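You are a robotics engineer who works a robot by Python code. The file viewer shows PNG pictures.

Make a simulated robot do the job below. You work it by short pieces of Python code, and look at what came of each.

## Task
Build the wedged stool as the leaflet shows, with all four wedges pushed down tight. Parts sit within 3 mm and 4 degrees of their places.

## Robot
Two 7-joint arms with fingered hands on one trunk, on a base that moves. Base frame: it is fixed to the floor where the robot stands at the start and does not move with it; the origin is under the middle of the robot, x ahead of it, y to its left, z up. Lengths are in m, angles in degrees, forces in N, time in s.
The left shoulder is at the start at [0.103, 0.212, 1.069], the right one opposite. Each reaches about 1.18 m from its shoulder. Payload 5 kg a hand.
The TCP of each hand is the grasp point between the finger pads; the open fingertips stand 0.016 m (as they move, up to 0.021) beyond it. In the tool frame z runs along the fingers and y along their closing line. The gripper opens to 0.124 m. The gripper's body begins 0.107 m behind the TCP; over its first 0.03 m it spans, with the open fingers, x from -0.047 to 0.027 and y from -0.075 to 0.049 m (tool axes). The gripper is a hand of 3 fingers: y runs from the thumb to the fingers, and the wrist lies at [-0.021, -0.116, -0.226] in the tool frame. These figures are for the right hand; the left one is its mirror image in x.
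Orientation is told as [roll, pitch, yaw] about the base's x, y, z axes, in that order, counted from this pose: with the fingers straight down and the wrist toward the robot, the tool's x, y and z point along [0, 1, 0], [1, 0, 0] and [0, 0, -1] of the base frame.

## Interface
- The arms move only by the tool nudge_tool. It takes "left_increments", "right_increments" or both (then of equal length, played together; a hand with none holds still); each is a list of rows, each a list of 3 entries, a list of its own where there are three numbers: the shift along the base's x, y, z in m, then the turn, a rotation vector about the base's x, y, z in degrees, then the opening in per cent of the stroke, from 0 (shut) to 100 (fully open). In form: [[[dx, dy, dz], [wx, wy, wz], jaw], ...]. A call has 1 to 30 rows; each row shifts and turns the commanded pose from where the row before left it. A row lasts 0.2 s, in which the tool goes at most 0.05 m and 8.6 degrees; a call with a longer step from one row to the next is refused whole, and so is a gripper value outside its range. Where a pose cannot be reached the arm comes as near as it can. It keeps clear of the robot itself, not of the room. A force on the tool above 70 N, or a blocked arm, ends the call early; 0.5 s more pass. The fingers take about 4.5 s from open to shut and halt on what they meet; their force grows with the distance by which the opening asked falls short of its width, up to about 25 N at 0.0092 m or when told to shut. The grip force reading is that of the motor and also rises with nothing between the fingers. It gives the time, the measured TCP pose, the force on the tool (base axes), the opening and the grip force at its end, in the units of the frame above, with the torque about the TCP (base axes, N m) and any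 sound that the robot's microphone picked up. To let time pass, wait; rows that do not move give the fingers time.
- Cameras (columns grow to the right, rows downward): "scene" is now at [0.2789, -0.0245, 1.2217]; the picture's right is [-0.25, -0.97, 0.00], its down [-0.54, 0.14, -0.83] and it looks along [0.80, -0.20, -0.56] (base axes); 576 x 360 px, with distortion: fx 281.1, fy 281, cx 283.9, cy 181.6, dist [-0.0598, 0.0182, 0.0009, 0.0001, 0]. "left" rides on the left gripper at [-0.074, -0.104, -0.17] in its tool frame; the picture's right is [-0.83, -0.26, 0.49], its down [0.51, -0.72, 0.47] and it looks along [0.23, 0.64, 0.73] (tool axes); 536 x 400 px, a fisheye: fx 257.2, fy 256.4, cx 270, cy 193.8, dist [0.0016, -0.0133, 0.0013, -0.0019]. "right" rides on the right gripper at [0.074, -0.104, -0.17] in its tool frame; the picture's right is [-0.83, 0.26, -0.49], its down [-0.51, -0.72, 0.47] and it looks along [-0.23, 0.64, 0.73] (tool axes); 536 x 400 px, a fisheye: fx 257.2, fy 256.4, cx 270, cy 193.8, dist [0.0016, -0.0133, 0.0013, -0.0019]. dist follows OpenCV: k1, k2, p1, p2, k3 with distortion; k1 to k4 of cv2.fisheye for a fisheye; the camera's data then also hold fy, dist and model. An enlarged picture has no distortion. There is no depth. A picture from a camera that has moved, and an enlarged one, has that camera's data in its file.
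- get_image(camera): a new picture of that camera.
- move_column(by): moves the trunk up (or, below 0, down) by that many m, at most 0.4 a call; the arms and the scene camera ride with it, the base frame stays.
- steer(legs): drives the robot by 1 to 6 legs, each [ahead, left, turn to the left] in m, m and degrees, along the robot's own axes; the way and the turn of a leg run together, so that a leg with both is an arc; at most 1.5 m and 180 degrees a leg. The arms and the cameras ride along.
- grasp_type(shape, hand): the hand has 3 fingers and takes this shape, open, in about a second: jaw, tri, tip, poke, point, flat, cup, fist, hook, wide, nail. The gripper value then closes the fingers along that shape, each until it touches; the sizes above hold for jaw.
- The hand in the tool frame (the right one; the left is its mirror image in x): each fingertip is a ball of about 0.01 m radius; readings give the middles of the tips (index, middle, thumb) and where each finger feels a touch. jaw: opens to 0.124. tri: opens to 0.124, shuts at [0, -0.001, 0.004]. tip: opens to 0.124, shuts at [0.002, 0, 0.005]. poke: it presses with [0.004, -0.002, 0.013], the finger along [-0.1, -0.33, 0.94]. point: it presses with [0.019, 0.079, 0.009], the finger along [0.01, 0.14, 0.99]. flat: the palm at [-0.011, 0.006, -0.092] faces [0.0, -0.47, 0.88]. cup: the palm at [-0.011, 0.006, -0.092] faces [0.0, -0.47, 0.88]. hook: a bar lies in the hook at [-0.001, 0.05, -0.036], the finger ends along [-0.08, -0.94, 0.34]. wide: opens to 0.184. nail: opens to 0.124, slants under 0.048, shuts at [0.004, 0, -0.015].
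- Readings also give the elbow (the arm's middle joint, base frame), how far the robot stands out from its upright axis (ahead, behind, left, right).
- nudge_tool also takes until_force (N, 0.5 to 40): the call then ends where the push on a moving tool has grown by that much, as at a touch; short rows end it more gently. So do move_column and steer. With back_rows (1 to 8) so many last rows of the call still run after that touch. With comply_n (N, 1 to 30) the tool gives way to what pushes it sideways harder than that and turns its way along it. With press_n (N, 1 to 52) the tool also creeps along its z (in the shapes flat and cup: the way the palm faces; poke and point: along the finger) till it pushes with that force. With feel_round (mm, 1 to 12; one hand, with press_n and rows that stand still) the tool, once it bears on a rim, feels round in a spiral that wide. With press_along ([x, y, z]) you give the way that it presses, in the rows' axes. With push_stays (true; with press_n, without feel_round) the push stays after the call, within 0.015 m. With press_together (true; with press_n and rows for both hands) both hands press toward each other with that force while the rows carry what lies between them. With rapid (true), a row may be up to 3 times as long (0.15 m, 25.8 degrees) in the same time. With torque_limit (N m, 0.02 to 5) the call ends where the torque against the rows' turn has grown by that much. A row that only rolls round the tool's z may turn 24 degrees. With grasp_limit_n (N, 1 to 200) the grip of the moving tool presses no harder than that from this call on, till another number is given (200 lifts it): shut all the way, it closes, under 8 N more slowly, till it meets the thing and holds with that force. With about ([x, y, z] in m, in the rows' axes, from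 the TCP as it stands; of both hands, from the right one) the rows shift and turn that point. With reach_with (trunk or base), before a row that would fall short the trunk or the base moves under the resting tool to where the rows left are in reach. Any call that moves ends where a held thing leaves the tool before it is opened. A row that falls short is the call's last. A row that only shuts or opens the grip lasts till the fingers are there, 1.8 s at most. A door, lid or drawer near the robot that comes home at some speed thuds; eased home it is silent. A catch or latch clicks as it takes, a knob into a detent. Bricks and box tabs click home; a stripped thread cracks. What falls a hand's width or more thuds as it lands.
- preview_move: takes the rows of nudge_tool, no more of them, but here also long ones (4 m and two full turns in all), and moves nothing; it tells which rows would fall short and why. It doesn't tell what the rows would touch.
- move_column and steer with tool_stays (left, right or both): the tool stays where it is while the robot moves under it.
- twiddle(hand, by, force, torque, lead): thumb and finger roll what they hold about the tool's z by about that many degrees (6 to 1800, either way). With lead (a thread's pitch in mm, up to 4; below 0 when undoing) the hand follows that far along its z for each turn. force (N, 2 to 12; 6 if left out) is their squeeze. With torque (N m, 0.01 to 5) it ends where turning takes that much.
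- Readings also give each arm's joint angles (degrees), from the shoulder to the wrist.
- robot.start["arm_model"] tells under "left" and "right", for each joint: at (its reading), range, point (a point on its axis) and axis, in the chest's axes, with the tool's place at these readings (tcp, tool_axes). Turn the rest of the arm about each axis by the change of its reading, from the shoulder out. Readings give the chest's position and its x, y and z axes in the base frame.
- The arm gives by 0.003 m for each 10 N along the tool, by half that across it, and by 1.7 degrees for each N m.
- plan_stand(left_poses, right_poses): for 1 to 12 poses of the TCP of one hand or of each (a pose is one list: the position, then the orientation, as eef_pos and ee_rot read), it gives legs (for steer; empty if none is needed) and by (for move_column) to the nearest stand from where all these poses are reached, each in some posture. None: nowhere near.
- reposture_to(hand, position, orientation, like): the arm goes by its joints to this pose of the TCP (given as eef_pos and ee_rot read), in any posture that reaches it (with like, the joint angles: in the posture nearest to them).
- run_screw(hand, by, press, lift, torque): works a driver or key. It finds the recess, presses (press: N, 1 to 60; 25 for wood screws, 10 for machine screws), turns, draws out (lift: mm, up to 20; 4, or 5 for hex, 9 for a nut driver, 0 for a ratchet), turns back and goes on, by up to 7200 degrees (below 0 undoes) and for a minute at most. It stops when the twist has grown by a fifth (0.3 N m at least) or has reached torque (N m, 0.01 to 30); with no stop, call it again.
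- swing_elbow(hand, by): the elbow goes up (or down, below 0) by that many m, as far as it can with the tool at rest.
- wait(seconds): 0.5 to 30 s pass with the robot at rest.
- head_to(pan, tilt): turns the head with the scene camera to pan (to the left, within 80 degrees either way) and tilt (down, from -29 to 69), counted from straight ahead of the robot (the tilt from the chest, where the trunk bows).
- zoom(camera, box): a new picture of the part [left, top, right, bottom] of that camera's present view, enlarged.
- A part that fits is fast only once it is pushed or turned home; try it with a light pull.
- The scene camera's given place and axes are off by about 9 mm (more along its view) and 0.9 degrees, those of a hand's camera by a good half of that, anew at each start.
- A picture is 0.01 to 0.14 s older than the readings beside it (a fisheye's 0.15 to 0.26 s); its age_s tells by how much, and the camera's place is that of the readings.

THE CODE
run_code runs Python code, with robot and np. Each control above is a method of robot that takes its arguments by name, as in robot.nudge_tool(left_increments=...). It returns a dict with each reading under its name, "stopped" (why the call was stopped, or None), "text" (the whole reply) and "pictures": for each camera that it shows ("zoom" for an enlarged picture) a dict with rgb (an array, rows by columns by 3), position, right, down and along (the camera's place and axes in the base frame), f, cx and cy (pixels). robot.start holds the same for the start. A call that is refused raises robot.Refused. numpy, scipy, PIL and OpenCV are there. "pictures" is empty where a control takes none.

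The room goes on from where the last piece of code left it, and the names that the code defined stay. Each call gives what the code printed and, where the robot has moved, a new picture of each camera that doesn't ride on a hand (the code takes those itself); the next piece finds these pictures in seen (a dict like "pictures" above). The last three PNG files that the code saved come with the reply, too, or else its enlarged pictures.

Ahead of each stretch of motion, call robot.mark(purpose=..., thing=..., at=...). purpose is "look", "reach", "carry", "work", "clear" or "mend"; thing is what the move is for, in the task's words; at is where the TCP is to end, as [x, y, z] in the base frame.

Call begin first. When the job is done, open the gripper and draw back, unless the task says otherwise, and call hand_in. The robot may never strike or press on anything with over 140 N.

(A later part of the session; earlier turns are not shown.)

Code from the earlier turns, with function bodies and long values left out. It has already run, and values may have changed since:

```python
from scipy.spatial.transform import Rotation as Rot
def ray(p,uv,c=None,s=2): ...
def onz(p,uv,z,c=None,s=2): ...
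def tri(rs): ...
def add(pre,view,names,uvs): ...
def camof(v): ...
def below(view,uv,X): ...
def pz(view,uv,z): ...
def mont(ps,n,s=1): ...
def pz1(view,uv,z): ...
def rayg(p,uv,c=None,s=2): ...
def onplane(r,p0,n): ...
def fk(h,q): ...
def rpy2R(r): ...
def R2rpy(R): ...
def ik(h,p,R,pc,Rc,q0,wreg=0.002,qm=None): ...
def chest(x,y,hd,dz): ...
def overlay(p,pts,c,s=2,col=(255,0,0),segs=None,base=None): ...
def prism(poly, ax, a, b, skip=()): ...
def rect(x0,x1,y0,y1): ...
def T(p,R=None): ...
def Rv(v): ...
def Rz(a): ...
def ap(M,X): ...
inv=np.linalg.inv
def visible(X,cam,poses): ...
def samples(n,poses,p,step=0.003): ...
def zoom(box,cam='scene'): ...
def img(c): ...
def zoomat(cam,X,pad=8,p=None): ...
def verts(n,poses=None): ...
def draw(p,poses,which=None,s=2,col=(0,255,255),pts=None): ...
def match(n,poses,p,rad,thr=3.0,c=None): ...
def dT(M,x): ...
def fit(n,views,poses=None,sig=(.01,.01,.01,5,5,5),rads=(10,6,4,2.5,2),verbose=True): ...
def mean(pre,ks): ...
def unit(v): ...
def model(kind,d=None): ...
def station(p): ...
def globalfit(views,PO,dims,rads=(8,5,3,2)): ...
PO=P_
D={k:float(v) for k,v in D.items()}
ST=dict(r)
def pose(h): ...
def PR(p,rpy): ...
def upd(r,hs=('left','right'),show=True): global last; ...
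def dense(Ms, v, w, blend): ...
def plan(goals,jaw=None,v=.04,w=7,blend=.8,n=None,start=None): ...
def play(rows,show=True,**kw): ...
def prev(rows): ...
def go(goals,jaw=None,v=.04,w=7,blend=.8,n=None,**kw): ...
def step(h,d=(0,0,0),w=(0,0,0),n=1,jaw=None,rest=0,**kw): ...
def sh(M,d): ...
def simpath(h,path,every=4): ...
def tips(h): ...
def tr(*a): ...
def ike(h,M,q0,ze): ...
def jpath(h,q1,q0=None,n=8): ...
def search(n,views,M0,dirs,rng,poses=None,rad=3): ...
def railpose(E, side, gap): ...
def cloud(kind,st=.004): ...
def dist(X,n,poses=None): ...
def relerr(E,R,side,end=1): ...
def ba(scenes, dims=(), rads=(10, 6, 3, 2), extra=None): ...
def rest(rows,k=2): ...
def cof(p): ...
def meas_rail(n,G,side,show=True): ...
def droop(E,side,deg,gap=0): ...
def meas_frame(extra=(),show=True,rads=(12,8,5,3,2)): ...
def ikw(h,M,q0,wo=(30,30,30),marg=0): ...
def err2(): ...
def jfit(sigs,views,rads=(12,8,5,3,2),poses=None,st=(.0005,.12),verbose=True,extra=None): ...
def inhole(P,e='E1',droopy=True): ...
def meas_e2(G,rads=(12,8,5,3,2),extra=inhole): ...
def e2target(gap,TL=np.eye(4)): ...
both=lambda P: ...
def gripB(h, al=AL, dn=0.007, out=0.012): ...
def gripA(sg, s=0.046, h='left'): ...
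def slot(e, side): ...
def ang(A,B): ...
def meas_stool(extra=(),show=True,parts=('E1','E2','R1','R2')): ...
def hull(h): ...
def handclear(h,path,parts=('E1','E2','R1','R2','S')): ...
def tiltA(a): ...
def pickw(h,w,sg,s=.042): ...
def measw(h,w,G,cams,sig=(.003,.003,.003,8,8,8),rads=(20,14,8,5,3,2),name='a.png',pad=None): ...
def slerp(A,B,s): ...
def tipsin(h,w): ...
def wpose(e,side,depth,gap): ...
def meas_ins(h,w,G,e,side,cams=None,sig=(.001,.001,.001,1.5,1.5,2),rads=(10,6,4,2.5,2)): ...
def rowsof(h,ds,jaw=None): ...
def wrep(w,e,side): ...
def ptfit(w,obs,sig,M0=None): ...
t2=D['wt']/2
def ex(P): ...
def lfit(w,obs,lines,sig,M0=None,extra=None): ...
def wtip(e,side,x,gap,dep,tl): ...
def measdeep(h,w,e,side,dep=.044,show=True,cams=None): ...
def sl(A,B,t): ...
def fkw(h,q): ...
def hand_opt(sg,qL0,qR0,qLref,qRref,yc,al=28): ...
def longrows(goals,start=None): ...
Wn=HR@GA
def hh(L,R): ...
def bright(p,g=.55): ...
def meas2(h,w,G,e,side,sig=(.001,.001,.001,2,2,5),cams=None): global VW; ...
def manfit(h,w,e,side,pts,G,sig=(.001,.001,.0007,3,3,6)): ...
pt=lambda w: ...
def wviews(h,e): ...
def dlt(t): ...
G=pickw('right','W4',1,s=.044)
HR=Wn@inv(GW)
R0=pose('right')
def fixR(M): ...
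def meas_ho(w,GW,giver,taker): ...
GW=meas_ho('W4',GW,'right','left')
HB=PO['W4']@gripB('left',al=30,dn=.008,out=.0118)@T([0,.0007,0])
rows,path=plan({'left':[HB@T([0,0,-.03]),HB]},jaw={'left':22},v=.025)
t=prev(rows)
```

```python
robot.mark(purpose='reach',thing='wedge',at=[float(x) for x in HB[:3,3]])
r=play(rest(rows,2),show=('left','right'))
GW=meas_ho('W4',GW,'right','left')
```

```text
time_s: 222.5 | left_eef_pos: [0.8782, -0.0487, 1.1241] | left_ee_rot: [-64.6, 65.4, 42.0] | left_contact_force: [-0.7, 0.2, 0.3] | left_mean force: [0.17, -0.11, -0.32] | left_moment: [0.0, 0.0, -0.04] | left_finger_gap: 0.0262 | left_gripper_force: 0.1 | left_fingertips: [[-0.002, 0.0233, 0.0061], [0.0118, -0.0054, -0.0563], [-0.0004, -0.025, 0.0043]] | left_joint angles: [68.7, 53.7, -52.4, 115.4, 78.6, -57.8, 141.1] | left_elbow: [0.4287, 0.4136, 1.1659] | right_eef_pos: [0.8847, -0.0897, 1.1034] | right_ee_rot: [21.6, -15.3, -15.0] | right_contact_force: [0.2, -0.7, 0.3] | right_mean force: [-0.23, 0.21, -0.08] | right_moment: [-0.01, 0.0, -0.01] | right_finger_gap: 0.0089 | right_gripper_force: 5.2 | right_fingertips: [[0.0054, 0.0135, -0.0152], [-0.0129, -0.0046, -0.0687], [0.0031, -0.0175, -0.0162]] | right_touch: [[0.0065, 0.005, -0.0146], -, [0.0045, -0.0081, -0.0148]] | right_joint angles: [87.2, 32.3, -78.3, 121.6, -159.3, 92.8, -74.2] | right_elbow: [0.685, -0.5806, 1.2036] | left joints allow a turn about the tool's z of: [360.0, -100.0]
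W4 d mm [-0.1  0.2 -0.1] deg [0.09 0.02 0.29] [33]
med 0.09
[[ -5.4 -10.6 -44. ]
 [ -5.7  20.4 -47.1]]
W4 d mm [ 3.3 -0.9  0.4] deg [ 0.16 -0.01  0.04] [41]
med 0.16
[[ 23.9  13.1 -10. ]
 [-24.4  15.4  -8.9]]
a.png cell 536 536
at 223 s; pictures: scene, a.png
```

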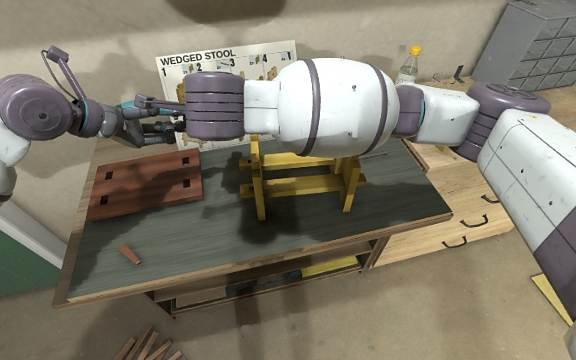

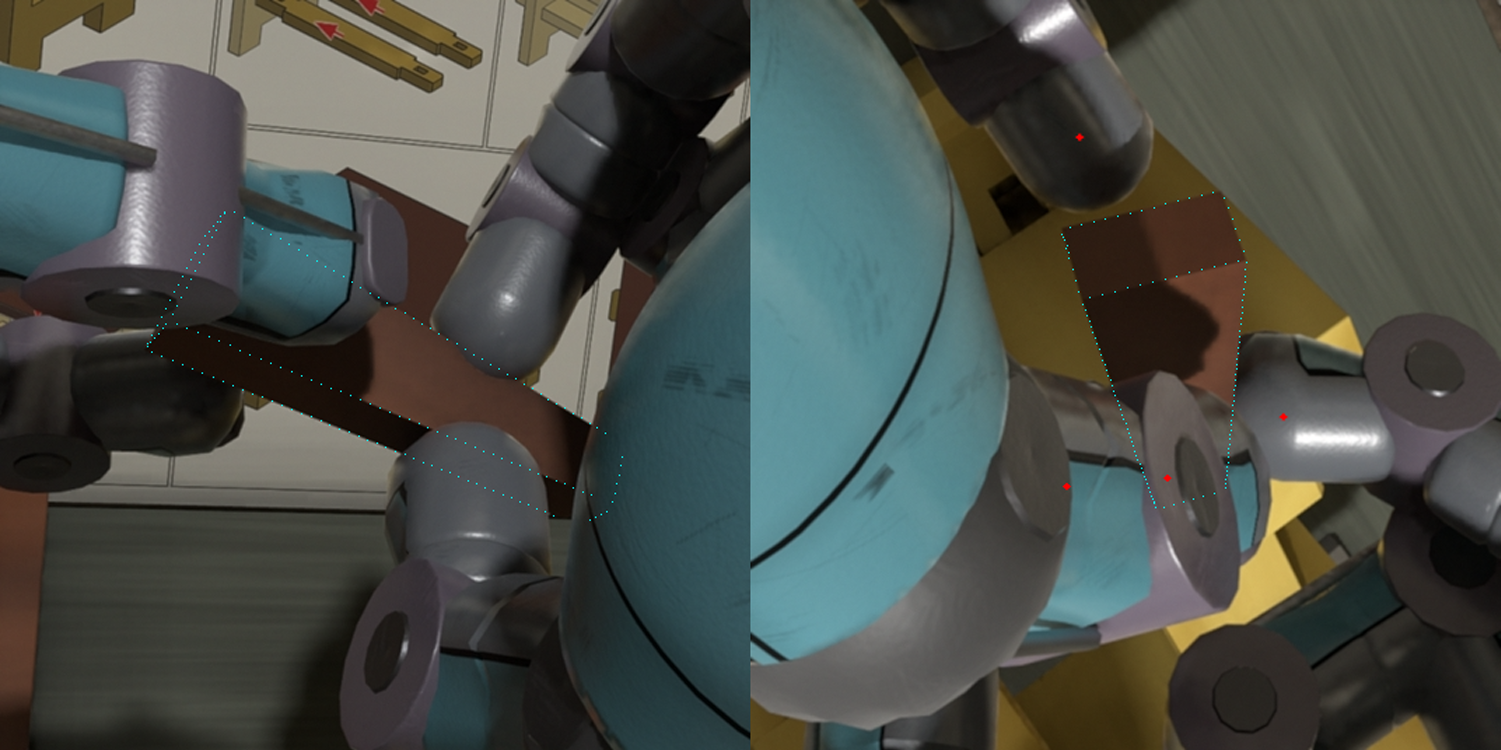

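```python
def takeover(w):
    step('left',jaw=0,rest=1,grasp_limit_n=15)
    if 'left_touch' in ST['text'] and ST['left_touch'][0] is not None and ST['left_touch'][2] is not None:
        H0=pose('right'); Hn=H0@T([-.025,0,-.03])
        robot.mark(purpose='clear',thing='wedge',at=[float(x) for x in Hn[:3,3]])
        rows,path=plan({'right':Hn},jaw={'right':20},v=.02)
        rows['right']=[[[0,0,0],[0,0,0],20.]]+rows['right']
        r=play(rest(rows,2),show=('left','right'))
        zl=zoomat('left',verts(w),22); zr=zoomat('right',verts(w),30); tm=tips('left')[[0,2]].mean(0)
        PO.update(jfit({w:(.003,.003,.003,8,8,8)},[zl,zr],rads=(24,16,12,8,5,3,2),st=(.001,.15),extra=lambda P:np.array([ap(inv(P[w]),tm)[0]/.0008])))
        mont([draw(z,PO,[w],s=1) for z in (zl,zr)],'a.png',1.4); print(zl['dc'],zr['dc'])
        G=inv(pose('left'))@PO[w]; print(tipsin('left',w)); print(Rot.from_matrix((gripB('left')@G)[:3,:3]).as_rotvec(degrees=True)); return G
GB=takeover('W4')
```

```text
time_s: 224.4 | left_eef_pos: [0.8782, -0.0492, 1.1239] | left_ee_rot: [-64.5, 65.5, 42.1] | left_contact_force: [-0.3, -1.2, -0.2] | left_mean force: [0.4, 0.07, -0.15] | left_moment: [0.04, 0.04, -0.02] | left_finger_gap: 0.0058 | left_gripper_force: 15.4 | left_fingertips: [[-0.0038, 0.0099, 0.0056], [0.0119, -0.0042, -0.0663], [0.0, -0.0147, 0.003]] | left_touch: [[-0.0036, 0.0029, 0.0048], -, [-0.0014, -0.007, 0.003]] | left_joint angles: [68.7, 53.6, -52.4, 115.4, 78.5, -57.9, 141.2] | left_elbow: [0.4278, 0.4117, 1.1633] | left joints allow a turn about the tool's z of: [360.0, -100.0]
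time_s: 226.8 | left_eef_pos: [0.8783, -0.0488, 1.1239] | left_ee_rot: [-64.7, 65.5, 42.1] | left_contact_force: [-0.4, -0.7, -0.6] | left_mean force: [-0.05, 0.22, -0.12] | left_moment: [0.01, -0.02, 0.0] | left_finger_gap: 0.0051 | left_gripper_force: 14.9 | left_fingertips: [[-0.0038, 0.0099, 0.0056], [0.0115, -0.0041, -0.0713], [-0.0003, -0.0146, 0.0028]] | left_touch: [[-0.0027, 0.0044, 0.0054], -, [-0.0007, -0.0063, 0.0031]] | left_joint angles: [68.7, 53.7, -52.4, 115.4, 78.5, -57.8, 141.2] | left_elbow: [0.4278, 0.4117, 1.1633] | right_eef_pos: [0.8687, -0.1212, 1.1183] | right_ee_rot: [21.6, -15.4, -15.0] | right_contact_force: [0.4, -0.7, 0.3] | right_mean force: [0.64, 0.27, -0.39] | right_moment: [0.01, -0.02, 0.03] | right_finger_gap: 0.0248 | right_gripper_force: 0.0 | right_fingertips: [[0.0047, 0.0224, -0.0149], [-0.0137, -0.0051, -0.0565], [0.0031, -0.0241, -0.0162]] | right_joint angles: [87.6, 36.3, -77.1, 126.1, -157.7, 93.6, -74.4] | right_elbow: [0.6727, -0.6143, 1.216] | right joints allow a turn about the tool's z of: [310.0, -90.0]
W4 d mm [-2.3  0.7  3.1] deg [ 2.31 -7.41 -1.8 ] [27, 49]
med 0.09
a.png cell 536 536
[-0.0007 -0.0001  0.      0.0001 -0.0009  0.0001] [ 0.0006 -0.0007  0.0002  0.0009  0.001   0.0003]
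[[ 12.   11.7 -10.9]
 [-12.7  13.1  -8.4]]
[ 0.3481 -4.2281 -7.1254]
at 227 s; pictures: scene, a.png
```

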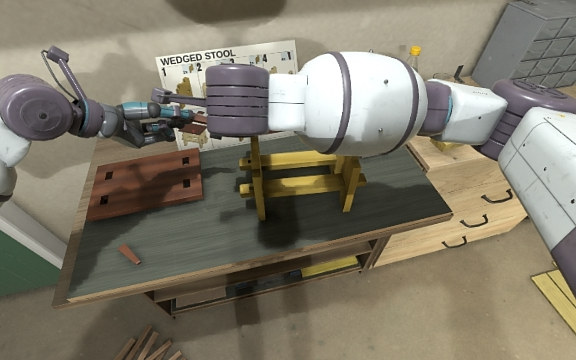

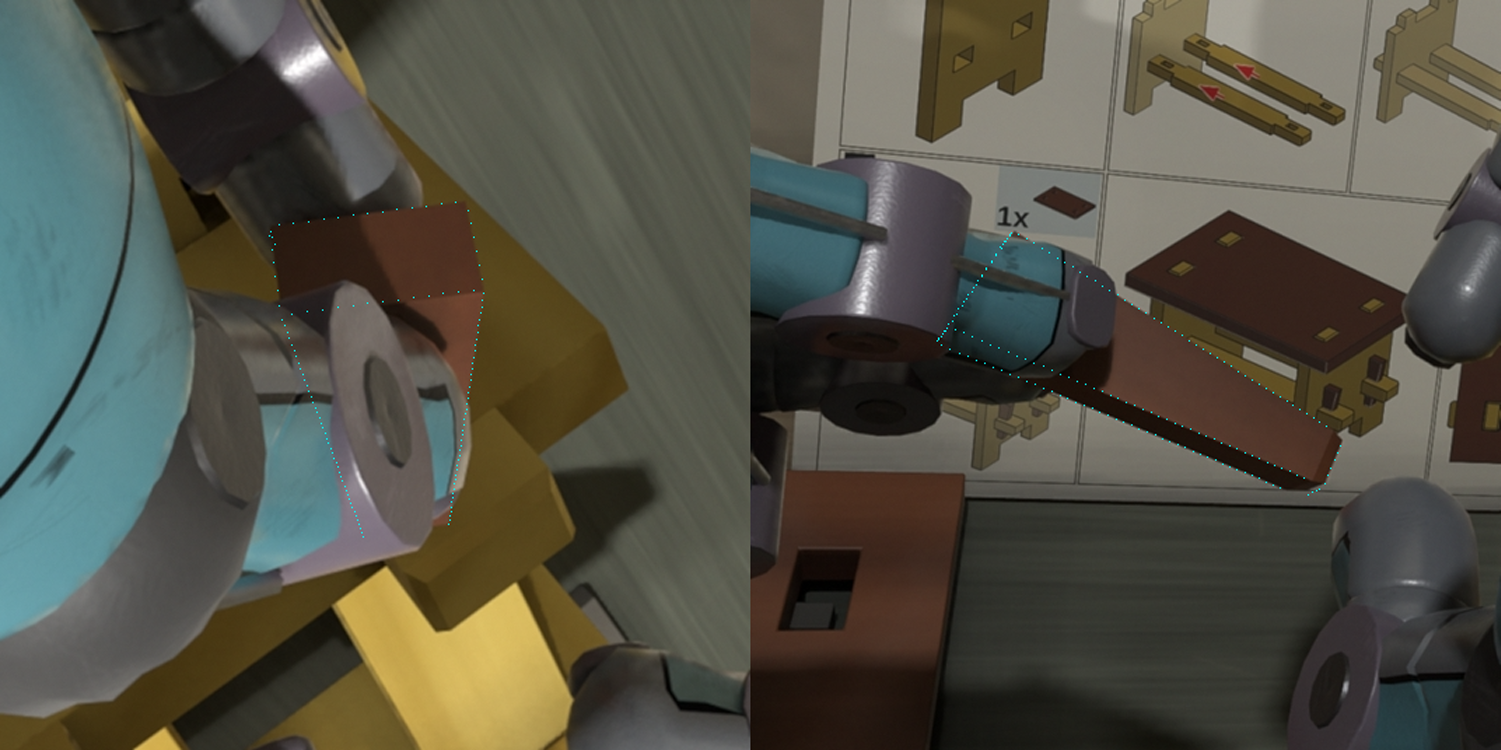

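```python
rx=ap(inv(slot('E1',1))@PO['R1'],[0,.125,0])[0]
Hs=wtip('E1',1,rx,.003,-.005,0)@inv(GB); R0=pose('right'); L0=pose('left'); print(Hs[:3,3],R2rpy(Hs[:3,:3]))
HRp=PR([.85,-.27,1.14],(15,-12,-15))
rows,path=plan({'left':[T([.89,-.115,1.10],sl(L0,Hs,.75)),sh(Hs,[0,.008,.035]),Hs],'right':HRp},v=.035,w=7)
rr,pp=plan({'right':HRp},n=8); N=len(rows['left']); rows['right']=rr['right']+[[[0,0,0],[0,0,0],20.]]*(N-8); path['right']=pp['right']+[HRp]*(N-8)
print(N,handclear('left',path['left']),handclear('right',path['right']))
print([round(float(min(dist(ap(M@GB,cloud('W')),n) for n in ('E1','R1'))),3) for M in path['left']])
print([hh(a,b) for a,b in zip(path['left'],path['right'])])
t=prev(rows)
```

```text
[ 0.8963 -0.161   1.0258] [-30.0936   4.2383   5.8075]
16 [0.136 0.133 0.129 0.121 0.114 0.107 0.1   0.093 0.086 0.079 0.072 0.061 0.045 0.03  0.015 0.01  0.008] [0.074 0.07  0.063 0.06  0.063 0.071 0.085 0.096 0.102 0.102 0.102 0.102 0.102 0.102 0.102 0.102 0.102]
[0.084, 0.081, 0.076, 0.068, 0.061, 0.055, 0.049, 0.044, 0.04, 0.037, 0.034, 0.031, 0.024, 0.017, 0.01, 0.005, 0.003]
[0.049, 0.055, 0.067, 0.084, 0.1, 0.116, 0.133, 0.142, 0.143, 0.136, 0.13, 0.12, 0.1, 0.083, 0.074, 0.08, 0.079]
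preview: every row is in reach
left fingertips at the last pose, as now bent (base frame): [[0.906, -0.164, 1.024], [0.892, -0.114, 1.083], [0.882, -0.162, 1.025]]
right fingertips at the last pose, as now bent (base frame): [[0.868, -0.275, 1.161], [0.828, -0.293, 1.19], [0.824, -0.266, 1.151]]
at 227 s; pictures: scene
```

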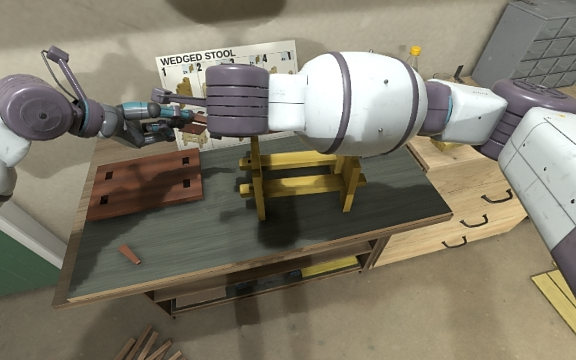

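```python
robot.mark(purpose='carry',thing='wedge',at=[float(x) for x in Hs[:3,3]])
r=play(rest(rows,3))
print((pose('left')[:3,3]-Hs[:3,3])*1000)
GB2,tp=meas2('left','W4',GB,'E1',1,sig=(.001,.001,.0007,2,2,4))
```

```text
time_s: 230.7 | left_eef_pos: [0.8973, -0.161, 1.0287] | left_ee_rot: [-30.1, 4.1, 5.5] | left_contact_force: [-0.3, -0.9, -0.4] | left_mean force: [0.13, -0.35, 0.37] | left_moment: [-0.01, 0.0, -0.02] | left_finger_gap: 0.0044 | left_gripper_force: 14.6 | left_fingertips: [[-0.0029, 0.0098, 0.0056], [0.0115, -0.0041, -0.0713], [-0.0003, -0.0146, 0.0028]] | left_touch: [[-0.0031, 0.0035, 0.0045], -, [-0.0006, -0.0062, 0.0028]] | left_joint angles: [81.2, 38.9, -72.9, 110.9, 48.3, -61.1, 83.1] | left_elbow: [0.5424, 0.3318, 1.173] | right_eef_pos: [0.8506, -0.2707, 1.1406] | right_ee_rot: [14.9, -12.2, -15.0] | right_contact_force: [-0.2, 0.5, 0.0] | right_mean force: [-0.1, 0.05, 0.24] | right_moment: [0.01, 0.02, 0.04] | right_finger_gap: 0.0248 | right_gripper_force: 0.0 | right_fingertips: [[0.0047, 0.0224, -0.0149], [-0.0137, -0.0051, -0.0565], [0.0012, -0.0233, -0.0167]] | right_joint angles: [89.4, 54.2, -72.4, 133.8, -145.3, 90.9, -82.4] | right_elbow: [0.5945, -0.7378, 1.2543] | left joints allow a turn about the tool's z of: [40.0, -110.0] | right joints allow a turn about the tool's z of: [280.0, -70.0]
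[ 0.9952 -0.0162  2.8735]
W4 d mm [ 0.6 -1.5  0.3] deg [0.91 2.81 1.92] [8, 25, 37]
E1 d mm [-0.6  0.4 -0.1] deg [ 0.01 -0.    0.1 ] [37, 32, 164, 248, 341]
R1 d mm [0.1 0.5 0.1] deg [0.   0.07 0.12] [33, 129, 197, 271]
med 0.29
tip x, gap, height [-1.6  2.1  8.3] head [ 1.7  1.1 78.3] rot [0.8 2.7 1.5]
slot outer [-0.2 16.  -0.6]
a.png cell 576 536
at 231 s; pictures: scene, a.png
```

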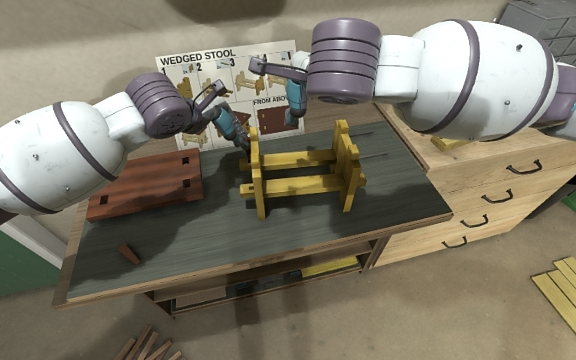

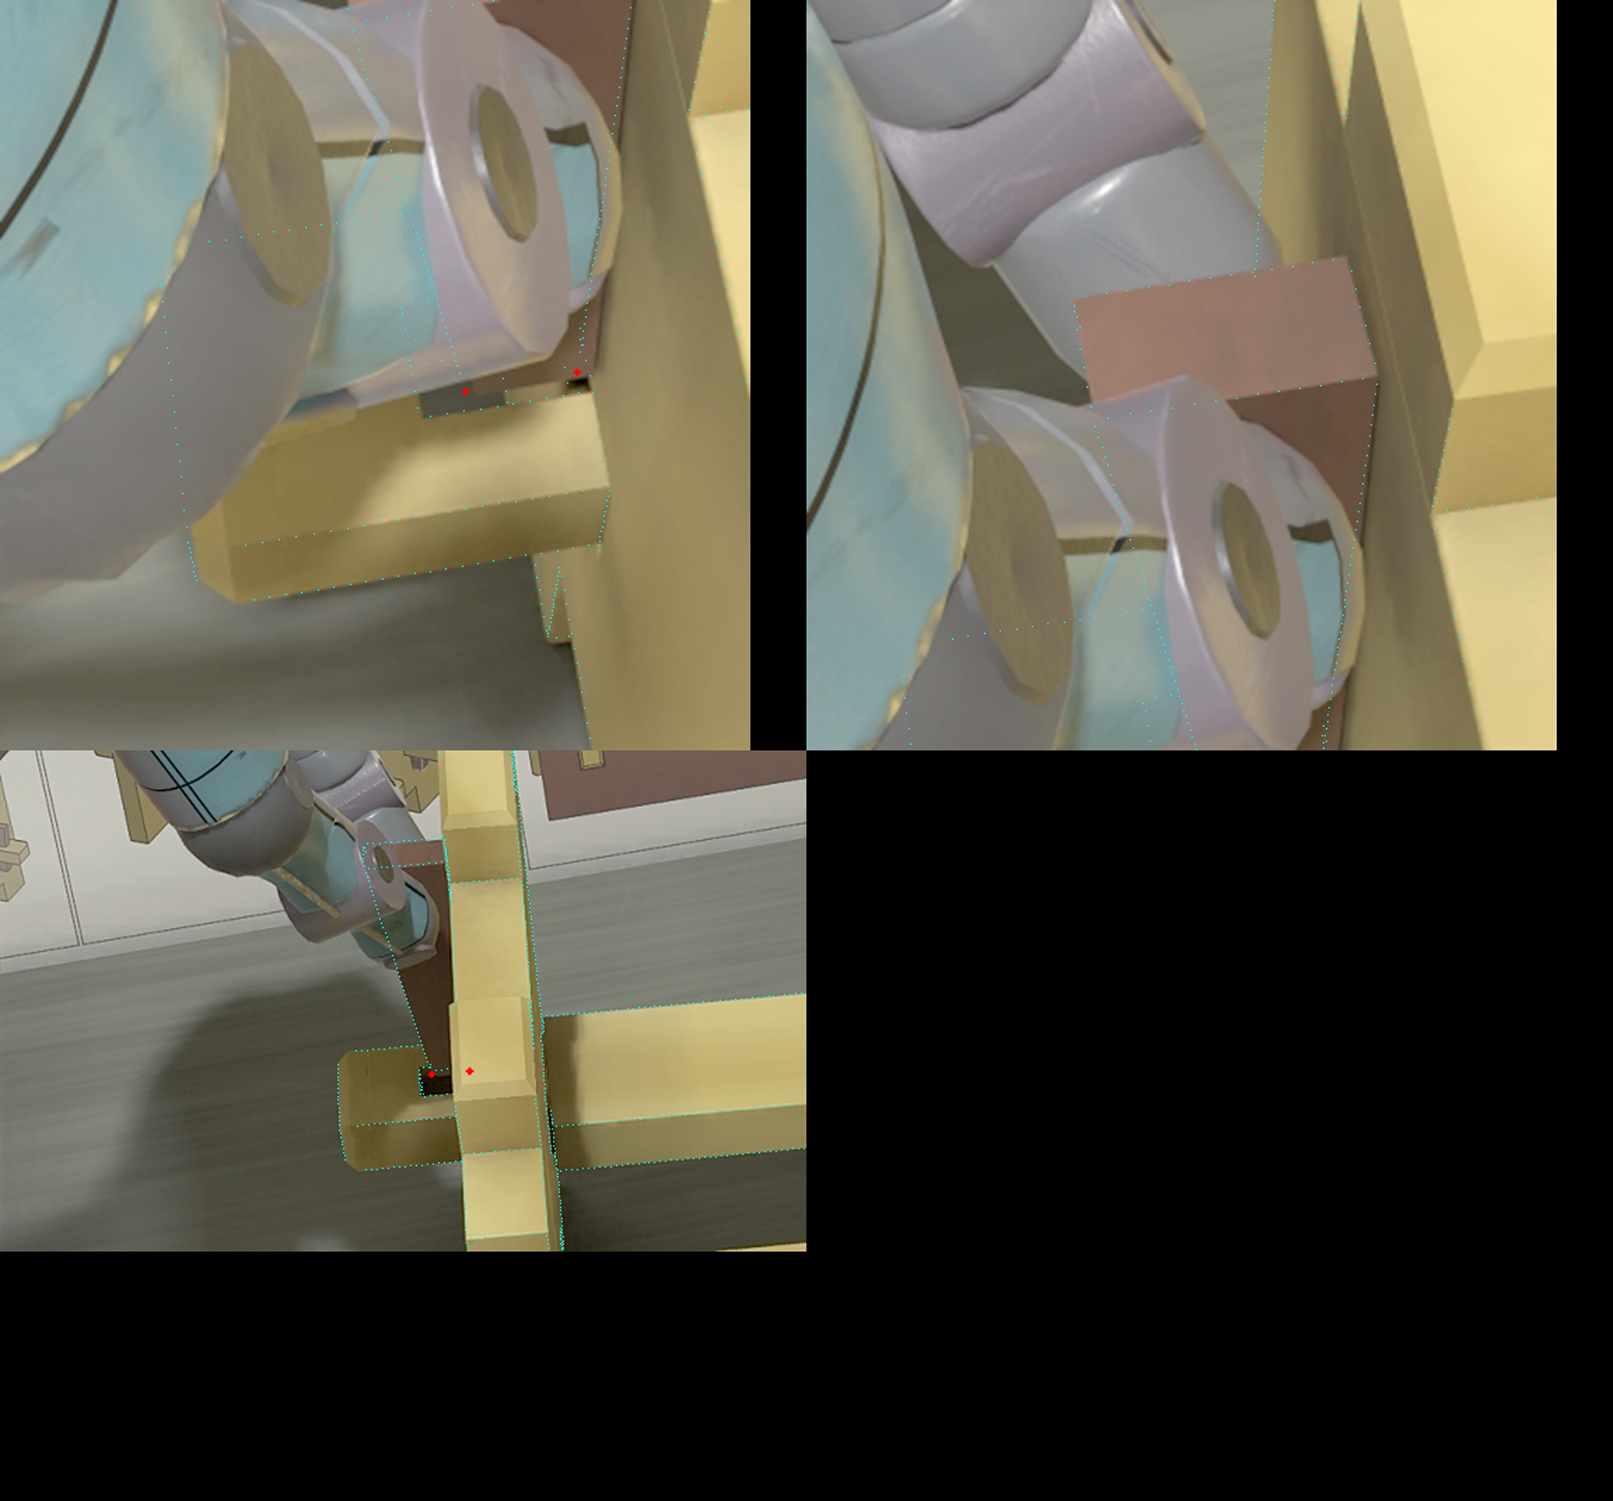

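```python
GB2=manfit('left','W4','E1',1,[(0,[-t2,0,-.0683],(592,373)),(0,[-t2,.0103,-.0683],(473,395)),(1,[t2,0,0],(1346,257)),(1,[t2,.0201,0],(1074,299)),(1,[-t2,0,0],(1377,375)),(2,[-t2+.0005,.0101,-.069],(434,1078))],GB)
print(tipsin('left','W4'))
z=bright(zoomat('scene',ap(slot('E1',1),[[.016,.03,0],[-.016,.03,0],[.016,0,0.02],[-.016,0,0]]),3),.45); z['dc']=VW[2]['dc']
z2=bright(zoomat('left',ap(slot('E1',1),[[.01,.02,0],[-.01,.02,0],[.01,0,0.0],[-.01,0,0]]),3),.5); z2['dc']=VW[0]['dc']
mont([draw(q,PO,['W4','R1','E1'],s=1) for q in (z,z2)],'a.png',1.5)
```

```text
res [-1.7  1.1  1.6 -0.5  0.7  0.6 -1.   0.5  0.2 -0.7  0.4 -2.9 -1.   1.2 -1.7 -1.1  0.1  1.3  0.3]
tip x, gap, height [-2.5  1.1  7.3] outer corner [-2.7 11.2  7.4] head [ 2.3  0.9 77.3] rot [0.2 3.9 1.5]
[[ 11.7  13.8  -9.9]
 [-12.9  15.2  -8.7]]
a.png cell 576 536
at 231 s; pictures: a.png
```

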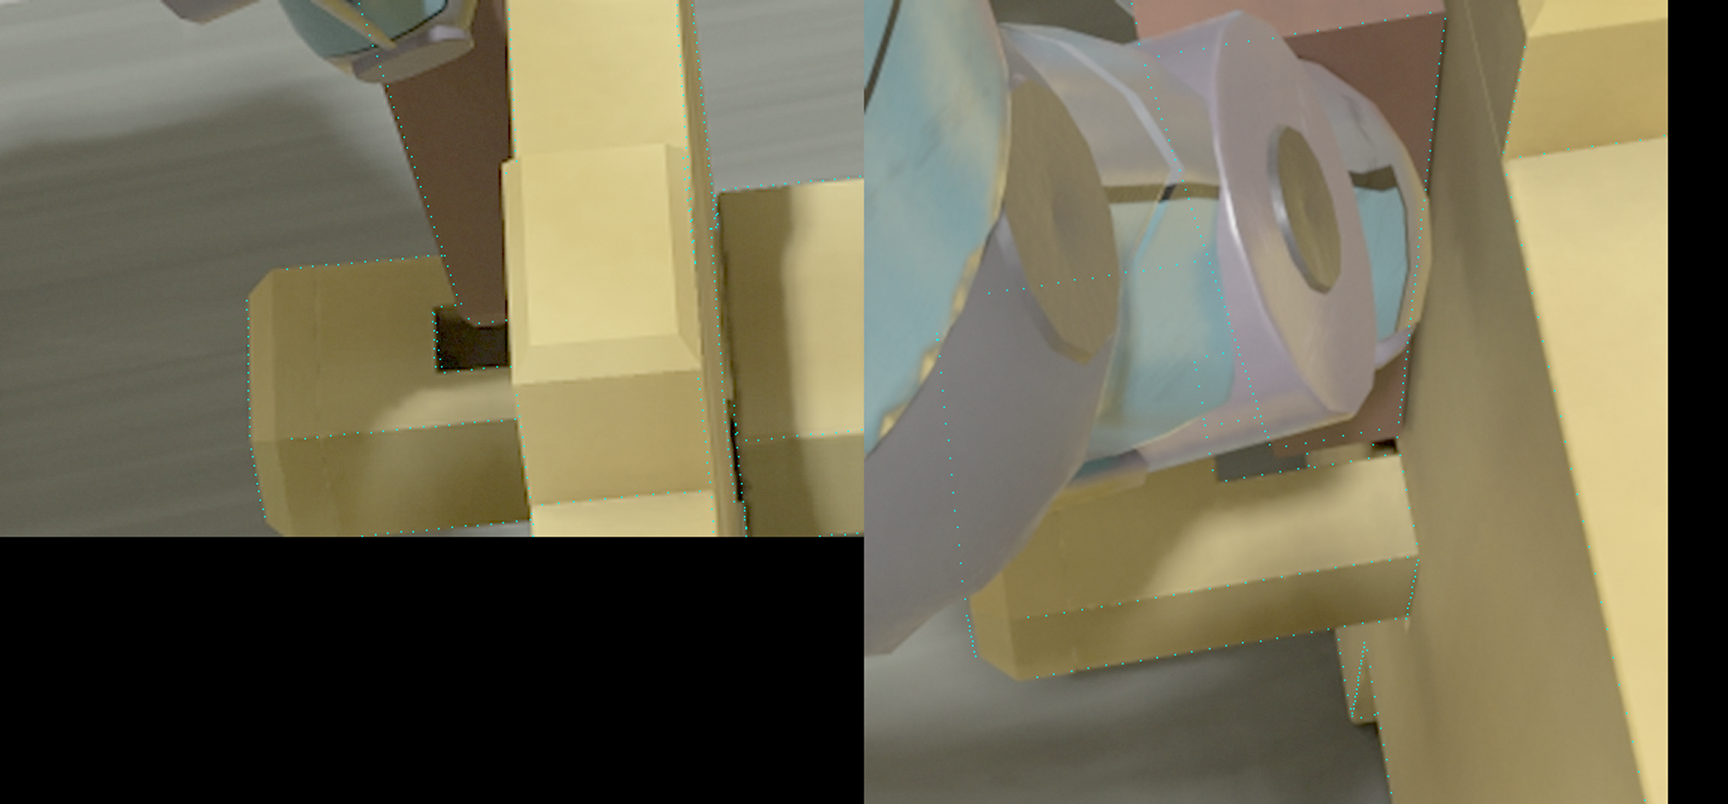

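```python
GB=GB2
rx=ap(inv(slot('E1',1))@PO['R1'],[0,.125,0])[0]
H1=wtip('E1',1,rx,.0021,-.0015,0)@inv(GB)
rows,_=plan({'left':H1},n=3); r=play(rest(rows,3))
def check_ins(h,w,G,e,side):
    rn='R1' if side>0 else 'R2'; PO[w]=pose(h)@G
    z=bright(zoomat('scene',ap(slot(e,side),[[.016,.03,0],[-.016,.03,0],[.016,0,0.02],[-.016,0,0]]),3),.45)
    z2=bright(zoomat(h,ap(slot(e,side),[[.01,.02,0],[-.01,.02,0],[.01,0,0.0],[-.01,0,0]]),3),.5)
    vs=[z,z2,zoomat(h,verts(e),5),zoomat('scene',verts(e),5)]
    PO.update(jfit({e:(.001,.001,.0002,.3,.05,.3),rn:(.001,.001,.0005,.3,.3,.3),w:(.0007,.0007,.0007,.3,.3,.5)},vs,rads=(10,6,4,3,2)))
    A=inv(slot(e,side))@PO[w]; A[0,3]-=ap(inv(slot(e,side))@PO[rn],[0,.125*(1 if e=='E1' else -1),0])[0]
    tp=ap(A,[0,0,-D['wl']])*1000; print('tip x, gap, height',tp.round(1),'head',(A[:3,3]*1000).round(1),'rot',Rot.from_matrix(A[:3,:3]).as_rotvec(degrees=True).round(1))
    mont([draw(q,PO,[w,rn,e],s=1) for q in (z,z2)],'a.png',1.5); return tp
tp=check_ins('left','W4',GB,'E1',1)
```

```text
time_s: 232.0 | left_eef_pos: [0.8949, -0.1586, 1.0234] | left_ee_rot: [-30.4, 0.2, 4.5] | left_contact_force: [1.0, -0.5, 0.0] | left_mean force: [-0.13, -0.08, 0.11] | left_moment: [0.01, -0.01, 0.02] | left_finger_gap: 0.0044 | left_gripper_force: 14.7 | left_fingertips: [[-0.0029, 0.0098, 0.0056], [0.0115, -0.0041, -0.0713], [-0.0003, -0.0146, 0.0028]] | left_touch: [[-0.0033, 0.0042, 0.0054], -, [-0.0011, -0.006, 0.0033]] | left_joint angles: [79.4, 40.0, -73.0, 112.4, 43.7, -58.2, 82.9] | left_elbow: [0.5319, 0.3354, 1.1657] | left joints allow a turn about the tool's z of: [40.0, -110.0]
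E1 d mm [-0.3 -0.  -0. ] deg [-0.04 -0.02  0.02] [64, 49, 272, 338]
R1 d mm [-0.2  0.   0. ] deg [-0.07  0.07  0.  ] [63, 29, 206, 268]
W4 d mm [-0.3  0.3 -0.1] deg [-0.02  0.32  0.13] [29, 23, 30, 48]
med 0.27
tip x, gap, height [-1.3  3.9  1.7] head [-1.   3.5 71.8] rot [0.3 0.3 0.6]
a.png cell 576 536
at 232 s; pictures: scene, a.png
```

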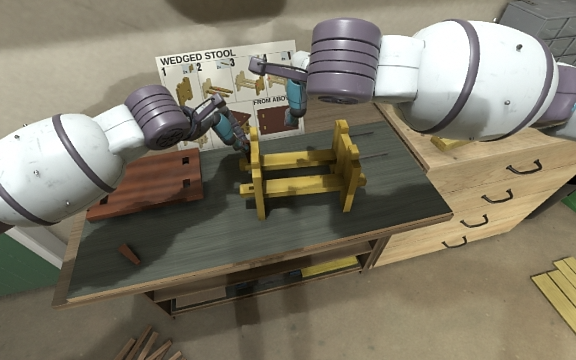

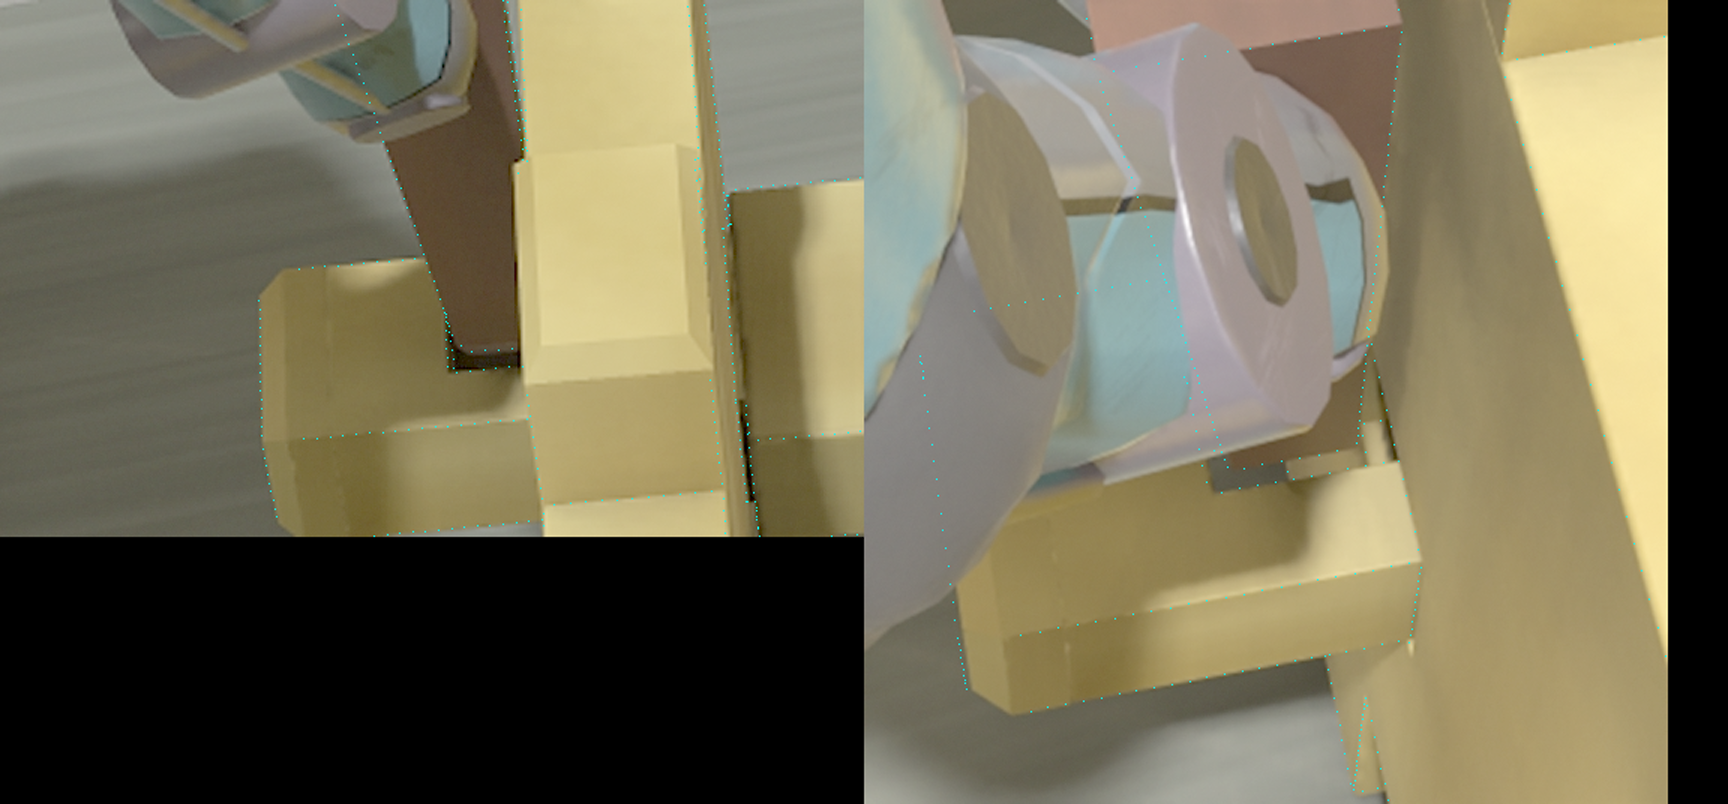

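```python
rows={'left':[[[.0009,-.0007,0],[0,0,0],0.],[[0,-.0003,-.002],[0,0,0],0.],[[0,-.0002,-.003],[0,0,0],0.]]+[[[0,-.0002,-.0045],[0,0,0],0.]]*5+[[[0,0,0],[0,0,0],0.]]*2}
r=play(rows,until_force=3)
tp=check_ins('left','W4',GB,'E1',1)
```

```text
time_s: 234.2 | left_eef_pos: [0.8958, -0.1623, 0.9937] | left_ee_rot: [-30.4, 0.2, 4.5] | left_contact_force: [0.9, -0.7, 0.1] | left_mean force: [-0.36, 0.05, 0.31] | left_moment: [0.0, 0.04, 0.01] | left_finger_gap: 0.0044 | left_gripper_force: 15.1 | left_fingertips: [[-0.0029, 0.0098, 0.0056], [0.0115, -0.0041, -0.0713], [-0.0003, -0.0146, 0.0028]] | left_touch: [[-0.003, 0.0043, 0.005], -, [-0.001, -0.0054, 0.003]] | left_joint angles: [77.0, 39.4, -73.4, 111.1, 41.2, -56.5, 82.9] | left_elbow: [0.5309, 0.3327, 1.1493] | left joints allow a turn about the tool's z of: [40.0, -110.0]
E1 d mm [-0.1 -0.4  0.1] deg [ 0.   -0.   -0.06] [66, 29, 260, 333]
R1 d mm [-0.3 -0.4  0.1] deg [-0.05  0.09 -0.09] [53, 20, 191, 262]
W4 d mm [-0.2  0.7 -0.5] deg [-0.05  0.04  0.04] [9, 19, 21, 10]
med 0.26
tip x, gap, height [  0.1   1.  -28.5] head [ 0.2  0.7 41.7] rot [0.3 0.  0.6]
a.png cell 576 536
at 234 s; pictures: scene, a.png
```

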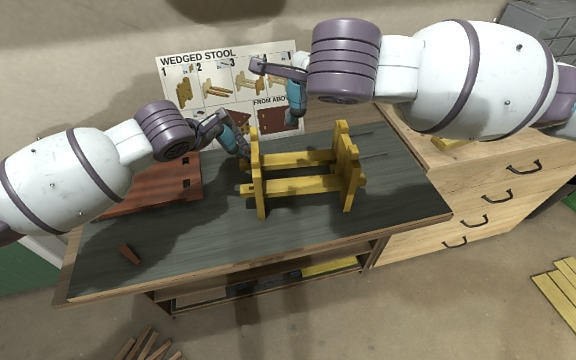

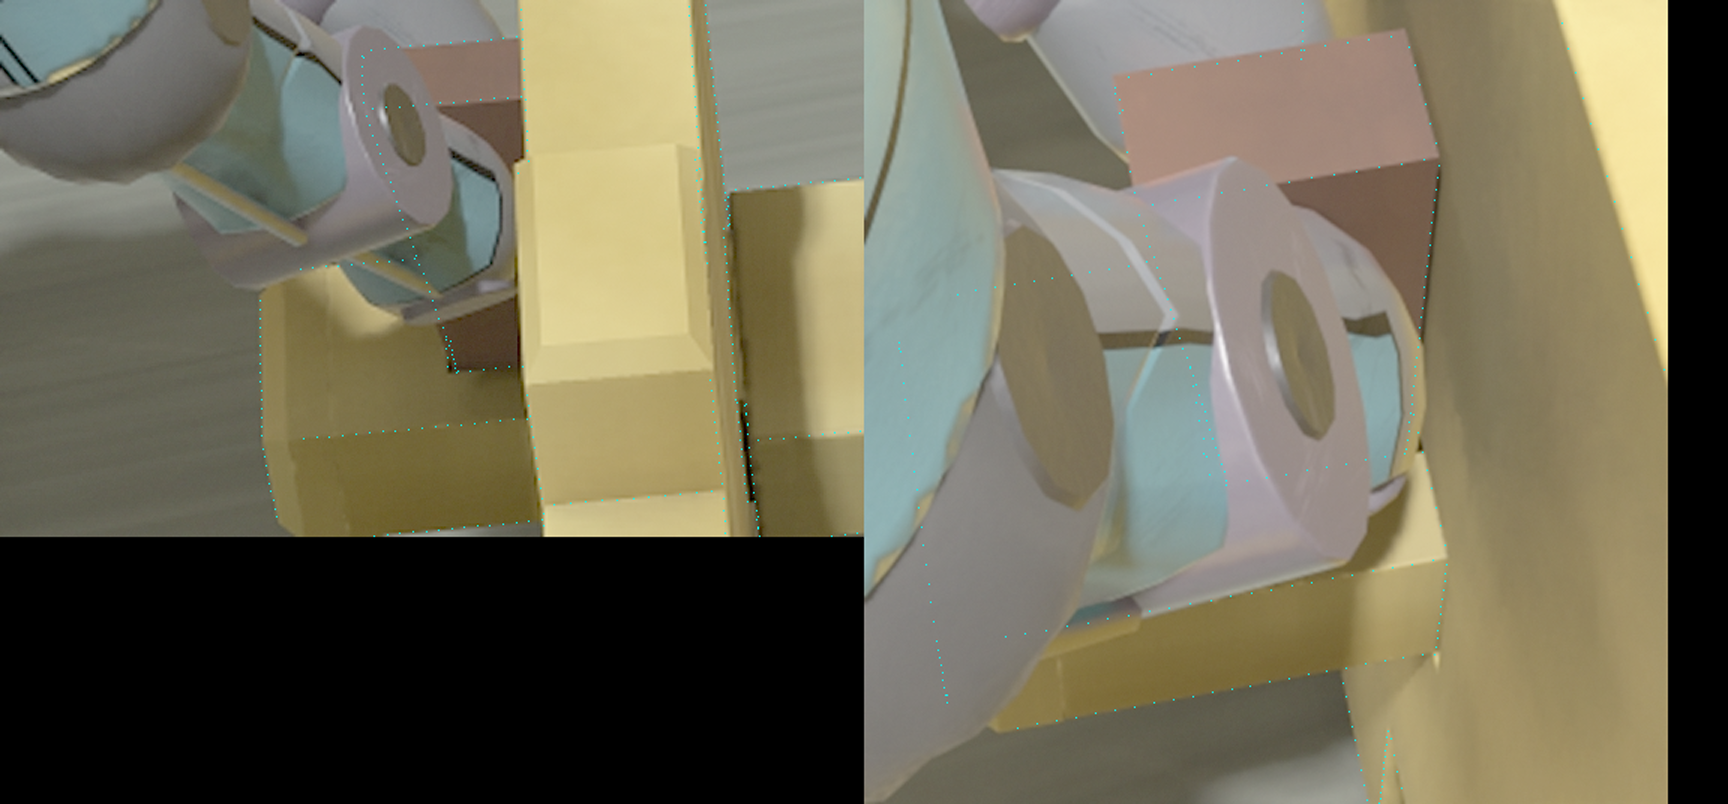

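```python
robot.mark(purpose='work',thing='wedge',at=[.895,-.165,.99])
rows={'left':[[[0,0,0],[0,0,0],11.]]+[[[-.0003,-.0004,d],[2.5,0,0],11.] for d in (.007,.006)]}
r=play(rest(rows,2))
vs=measdeep('left','W4','E1',1,dep=.039)
```

```text
time_s: 236.4 | left_eef_pos: [0.895, -0.1618, 1.0076] | left_ee_rot: [-25.6, 0.0, 3.8] | left_contact_force: [-0.3, -0.2, 1.1] | left_mean force: [-0.01, 0.16, -0.07] | left_moment: [0.02, 0.03, -0.02] | left_finger_gap: 0.0152 | left_gripper_force: 0.0 | left_fingertips: [[-0.0022, 0.0169, 0.005], [0.0124, -0.0046, -0.0578], [0.0, -0.0185, 0.0031]] | left_joint angles: [79.8, 38.3, -74.1, 111.8, 41.7, -62.0, 81.5] | left_elbow: [0.5417, 0.3259, 1.1641] | left joints allow a turn about the tool's z of: [40.0, -110.0]
E1 d mm [-0.1 -0.7  0. ] deg [ 0.02 -0.    0.03] [47, 66, 268, 332]
R1 d mm [-0.2 -0.8 -0. ] deg [-0.08  0.03 -0.03] [18, 59, 186, 249]
med 0.25
W4 d mm [0.  0.1 1.4] deg [ 0.07 -0.23 -0.35] [11, 10, 22, 9]
E1 d mm [-0.1 -0.4 -0. ] deg [-0.02 -0.   -0.02] [50, 66, 267, 330]
R1 d mm [-0.1 -0.4  0. ] deg [-0.03  0.03 -0.01] [18, 57, 186, 247]
med 0.25
W4 tip [  0.4   0.6 -37.6] head [ 0.1  0.5 32.6] rot [ 0.1 -0.2 -0.3]
cam corr [-0.4  0.   0.1] [-0.02  0.02  0.08] tips in slot frame [[ 18.3  17.2  46.1]
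 [-17.2  16.9  46.9]]
slot outer [ 0.0717 15.9207 -1.0521]
a.png cell 576 536
at 236 s; pictures: scene, a.png
```

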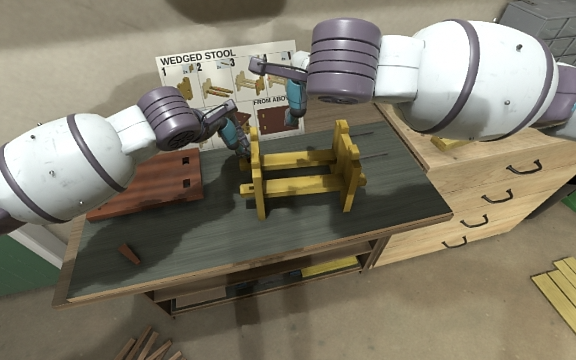

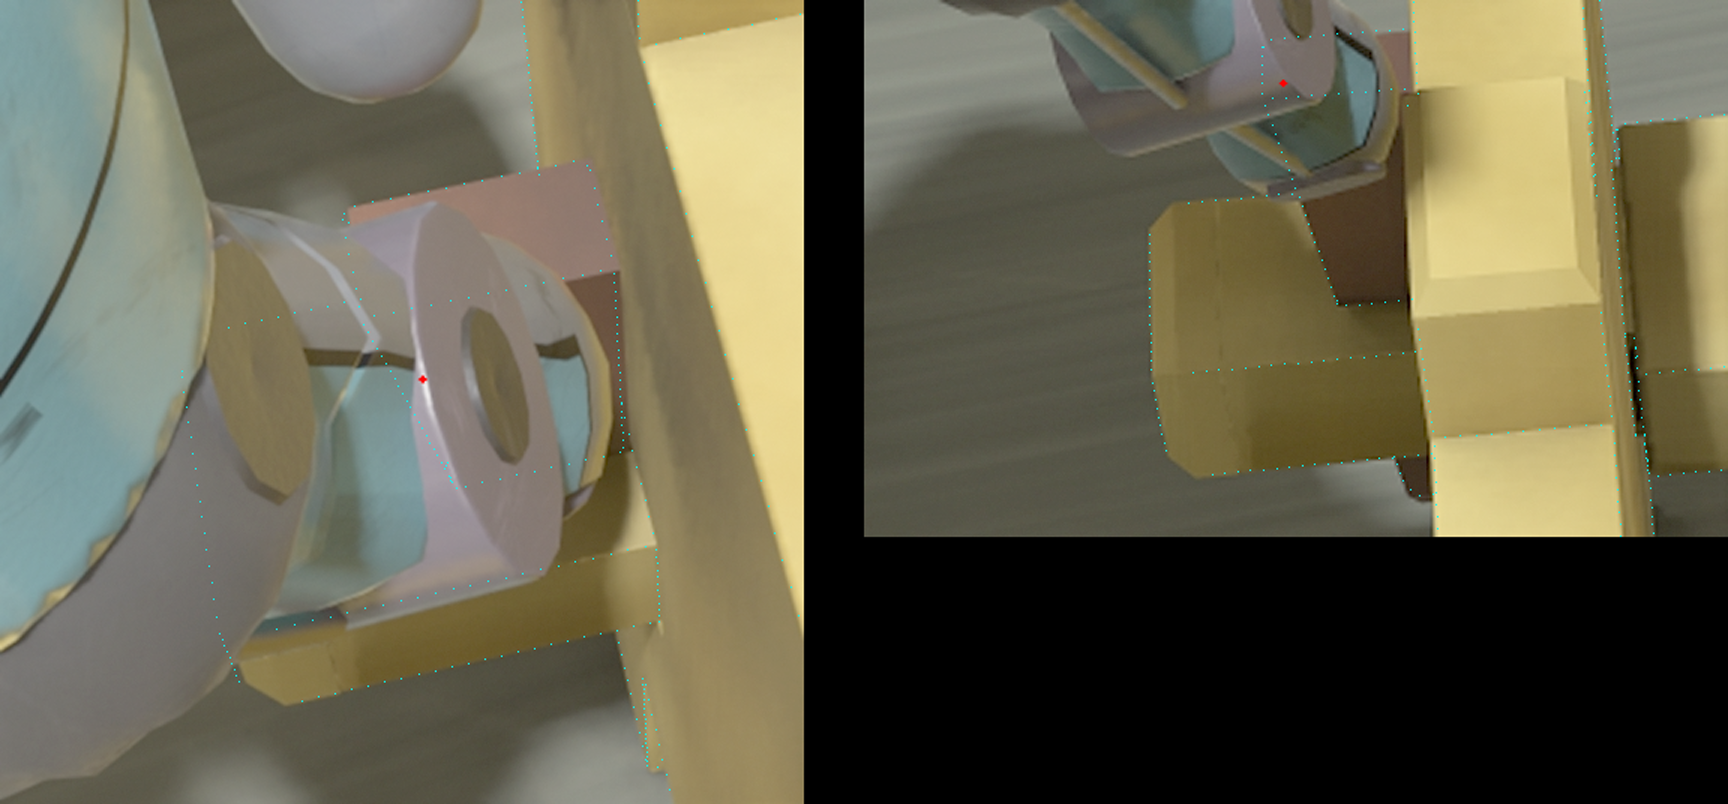

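```python
r=play({'left':[[[-.0007,-.0028,-.001],[0,0,0],0.],[[0,0,-.002],[0,0,0],0.],[[0,0,-.002],[0,0,0],0.]]},grasp_limit_n=200)
r=step('left',n=9,press_n=30,press_along=[0,-.08,-1])
print((ap(inv(slot('E1',1)),tips('left')[[0,2]])*1000).round(1),[ap(inv(slot('E1',1))@pose('left'),t)*1000 for t in ST['left_touch'] if t is not None])
vs=measdeep('left','W4','E1',1,dep=.047)
```

```text
time_s: 237.5 | left_eef_pos: [0.8925, -0.1642, 1.0016] | left_ee_rot: [-25.5, -0.1, 3.8] | left_contact_force: [-0.2, 0.4, 0.6] | left_moment: [-0.02, -0.04, 0.05] | left_finger_gap: 0.0 | left_gripper_force: 8.5 | left_fingertips: [[-0.0032, 0.0085, 0.0065], [0.0132, -0.0048, -0.0568], [0.0005, -0.0109, 0.0044]] | left_joint angles: [79.9, 38.1, -74.9, 111.6, 41.2, -61.6, 82.1] | left_elbow: [0.5426, 0.3239, 1.1625] | left joints allow a turn about the tool's z of: [40.0, -110.0]
time_s: 239.4 | left_eef_pos: [0.8956, -0.1658, 0.9884] | left_ee_rot: [-26.2, -0.9, 3.9] | left_contact_force: [1.0, 3.3, 29.5] | left_mean force: [0.98, 1.72, 17.61] | left_moment: [-0.14, -0.11, 0.06] | left_finger_gap: 0.0 | left_gripper_force: 4.8 | left_fingertips: [[-0.0046, 0.0028, 0.0055], [0.0133, -0.0045, -0.0607], [-0.0001, -0.0122, 0.0056]] | left_touch: [[-0.0022, 0.0006, 0.0094], -, -] | left_joint angles: [78.1, 37.9, -74.8, 110.8, 39.1, -59.9, 82.3] | left_elbow: [0.5392, 0.322, 1.1554] | left joints allow a turn about the tool's z of: [40.0, -110.0]
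[[  5.2   9.6  27.6]
 [-10.1  12.3  25.3]] [array([ 3.0146,  9.8841, 23.0043])]
E1 d mm [ 0.3  0.3 -0. ] deg [ 0.25 -0.01  0.33] [42, 61, 261, 330]
R1 d mm [0.2 1.2 0.1] deg [-0.05  0.01 -0.04] [24, 63, 189, 259]
med 0.25
W4 d mm [-0.   0.1 -1.7] deg [ 0.07  0.15 -0.1 ] [7, 5]
E1 d mm [ 0.1 -0.1 -0. ] deg [ 0.01 -0.    0.  ] [42, 63, 261, 325]
R1 d mm [ 0.  -0.1  0. ] deg [-0.03  0.02 -0.02] [24, 58, 188, 245]
med 0.24
W4 tip [ -0.3   0.2 -48.7] head [-0.1  0.2 21.4] rot [ 0.1  0.2 -0.1]
cam corr [ 0.5 -0.4 -0.3] [-0.01  0.06  0.  ] tips in slot frame [[  4.9   9.6  27.6]
 [-10.3  12.3  25.2]]
slot outer [ 0.2155 16.8565 -1.2024]
a.png cell 576 536
at 239 s; pictures: scene, a.png
```

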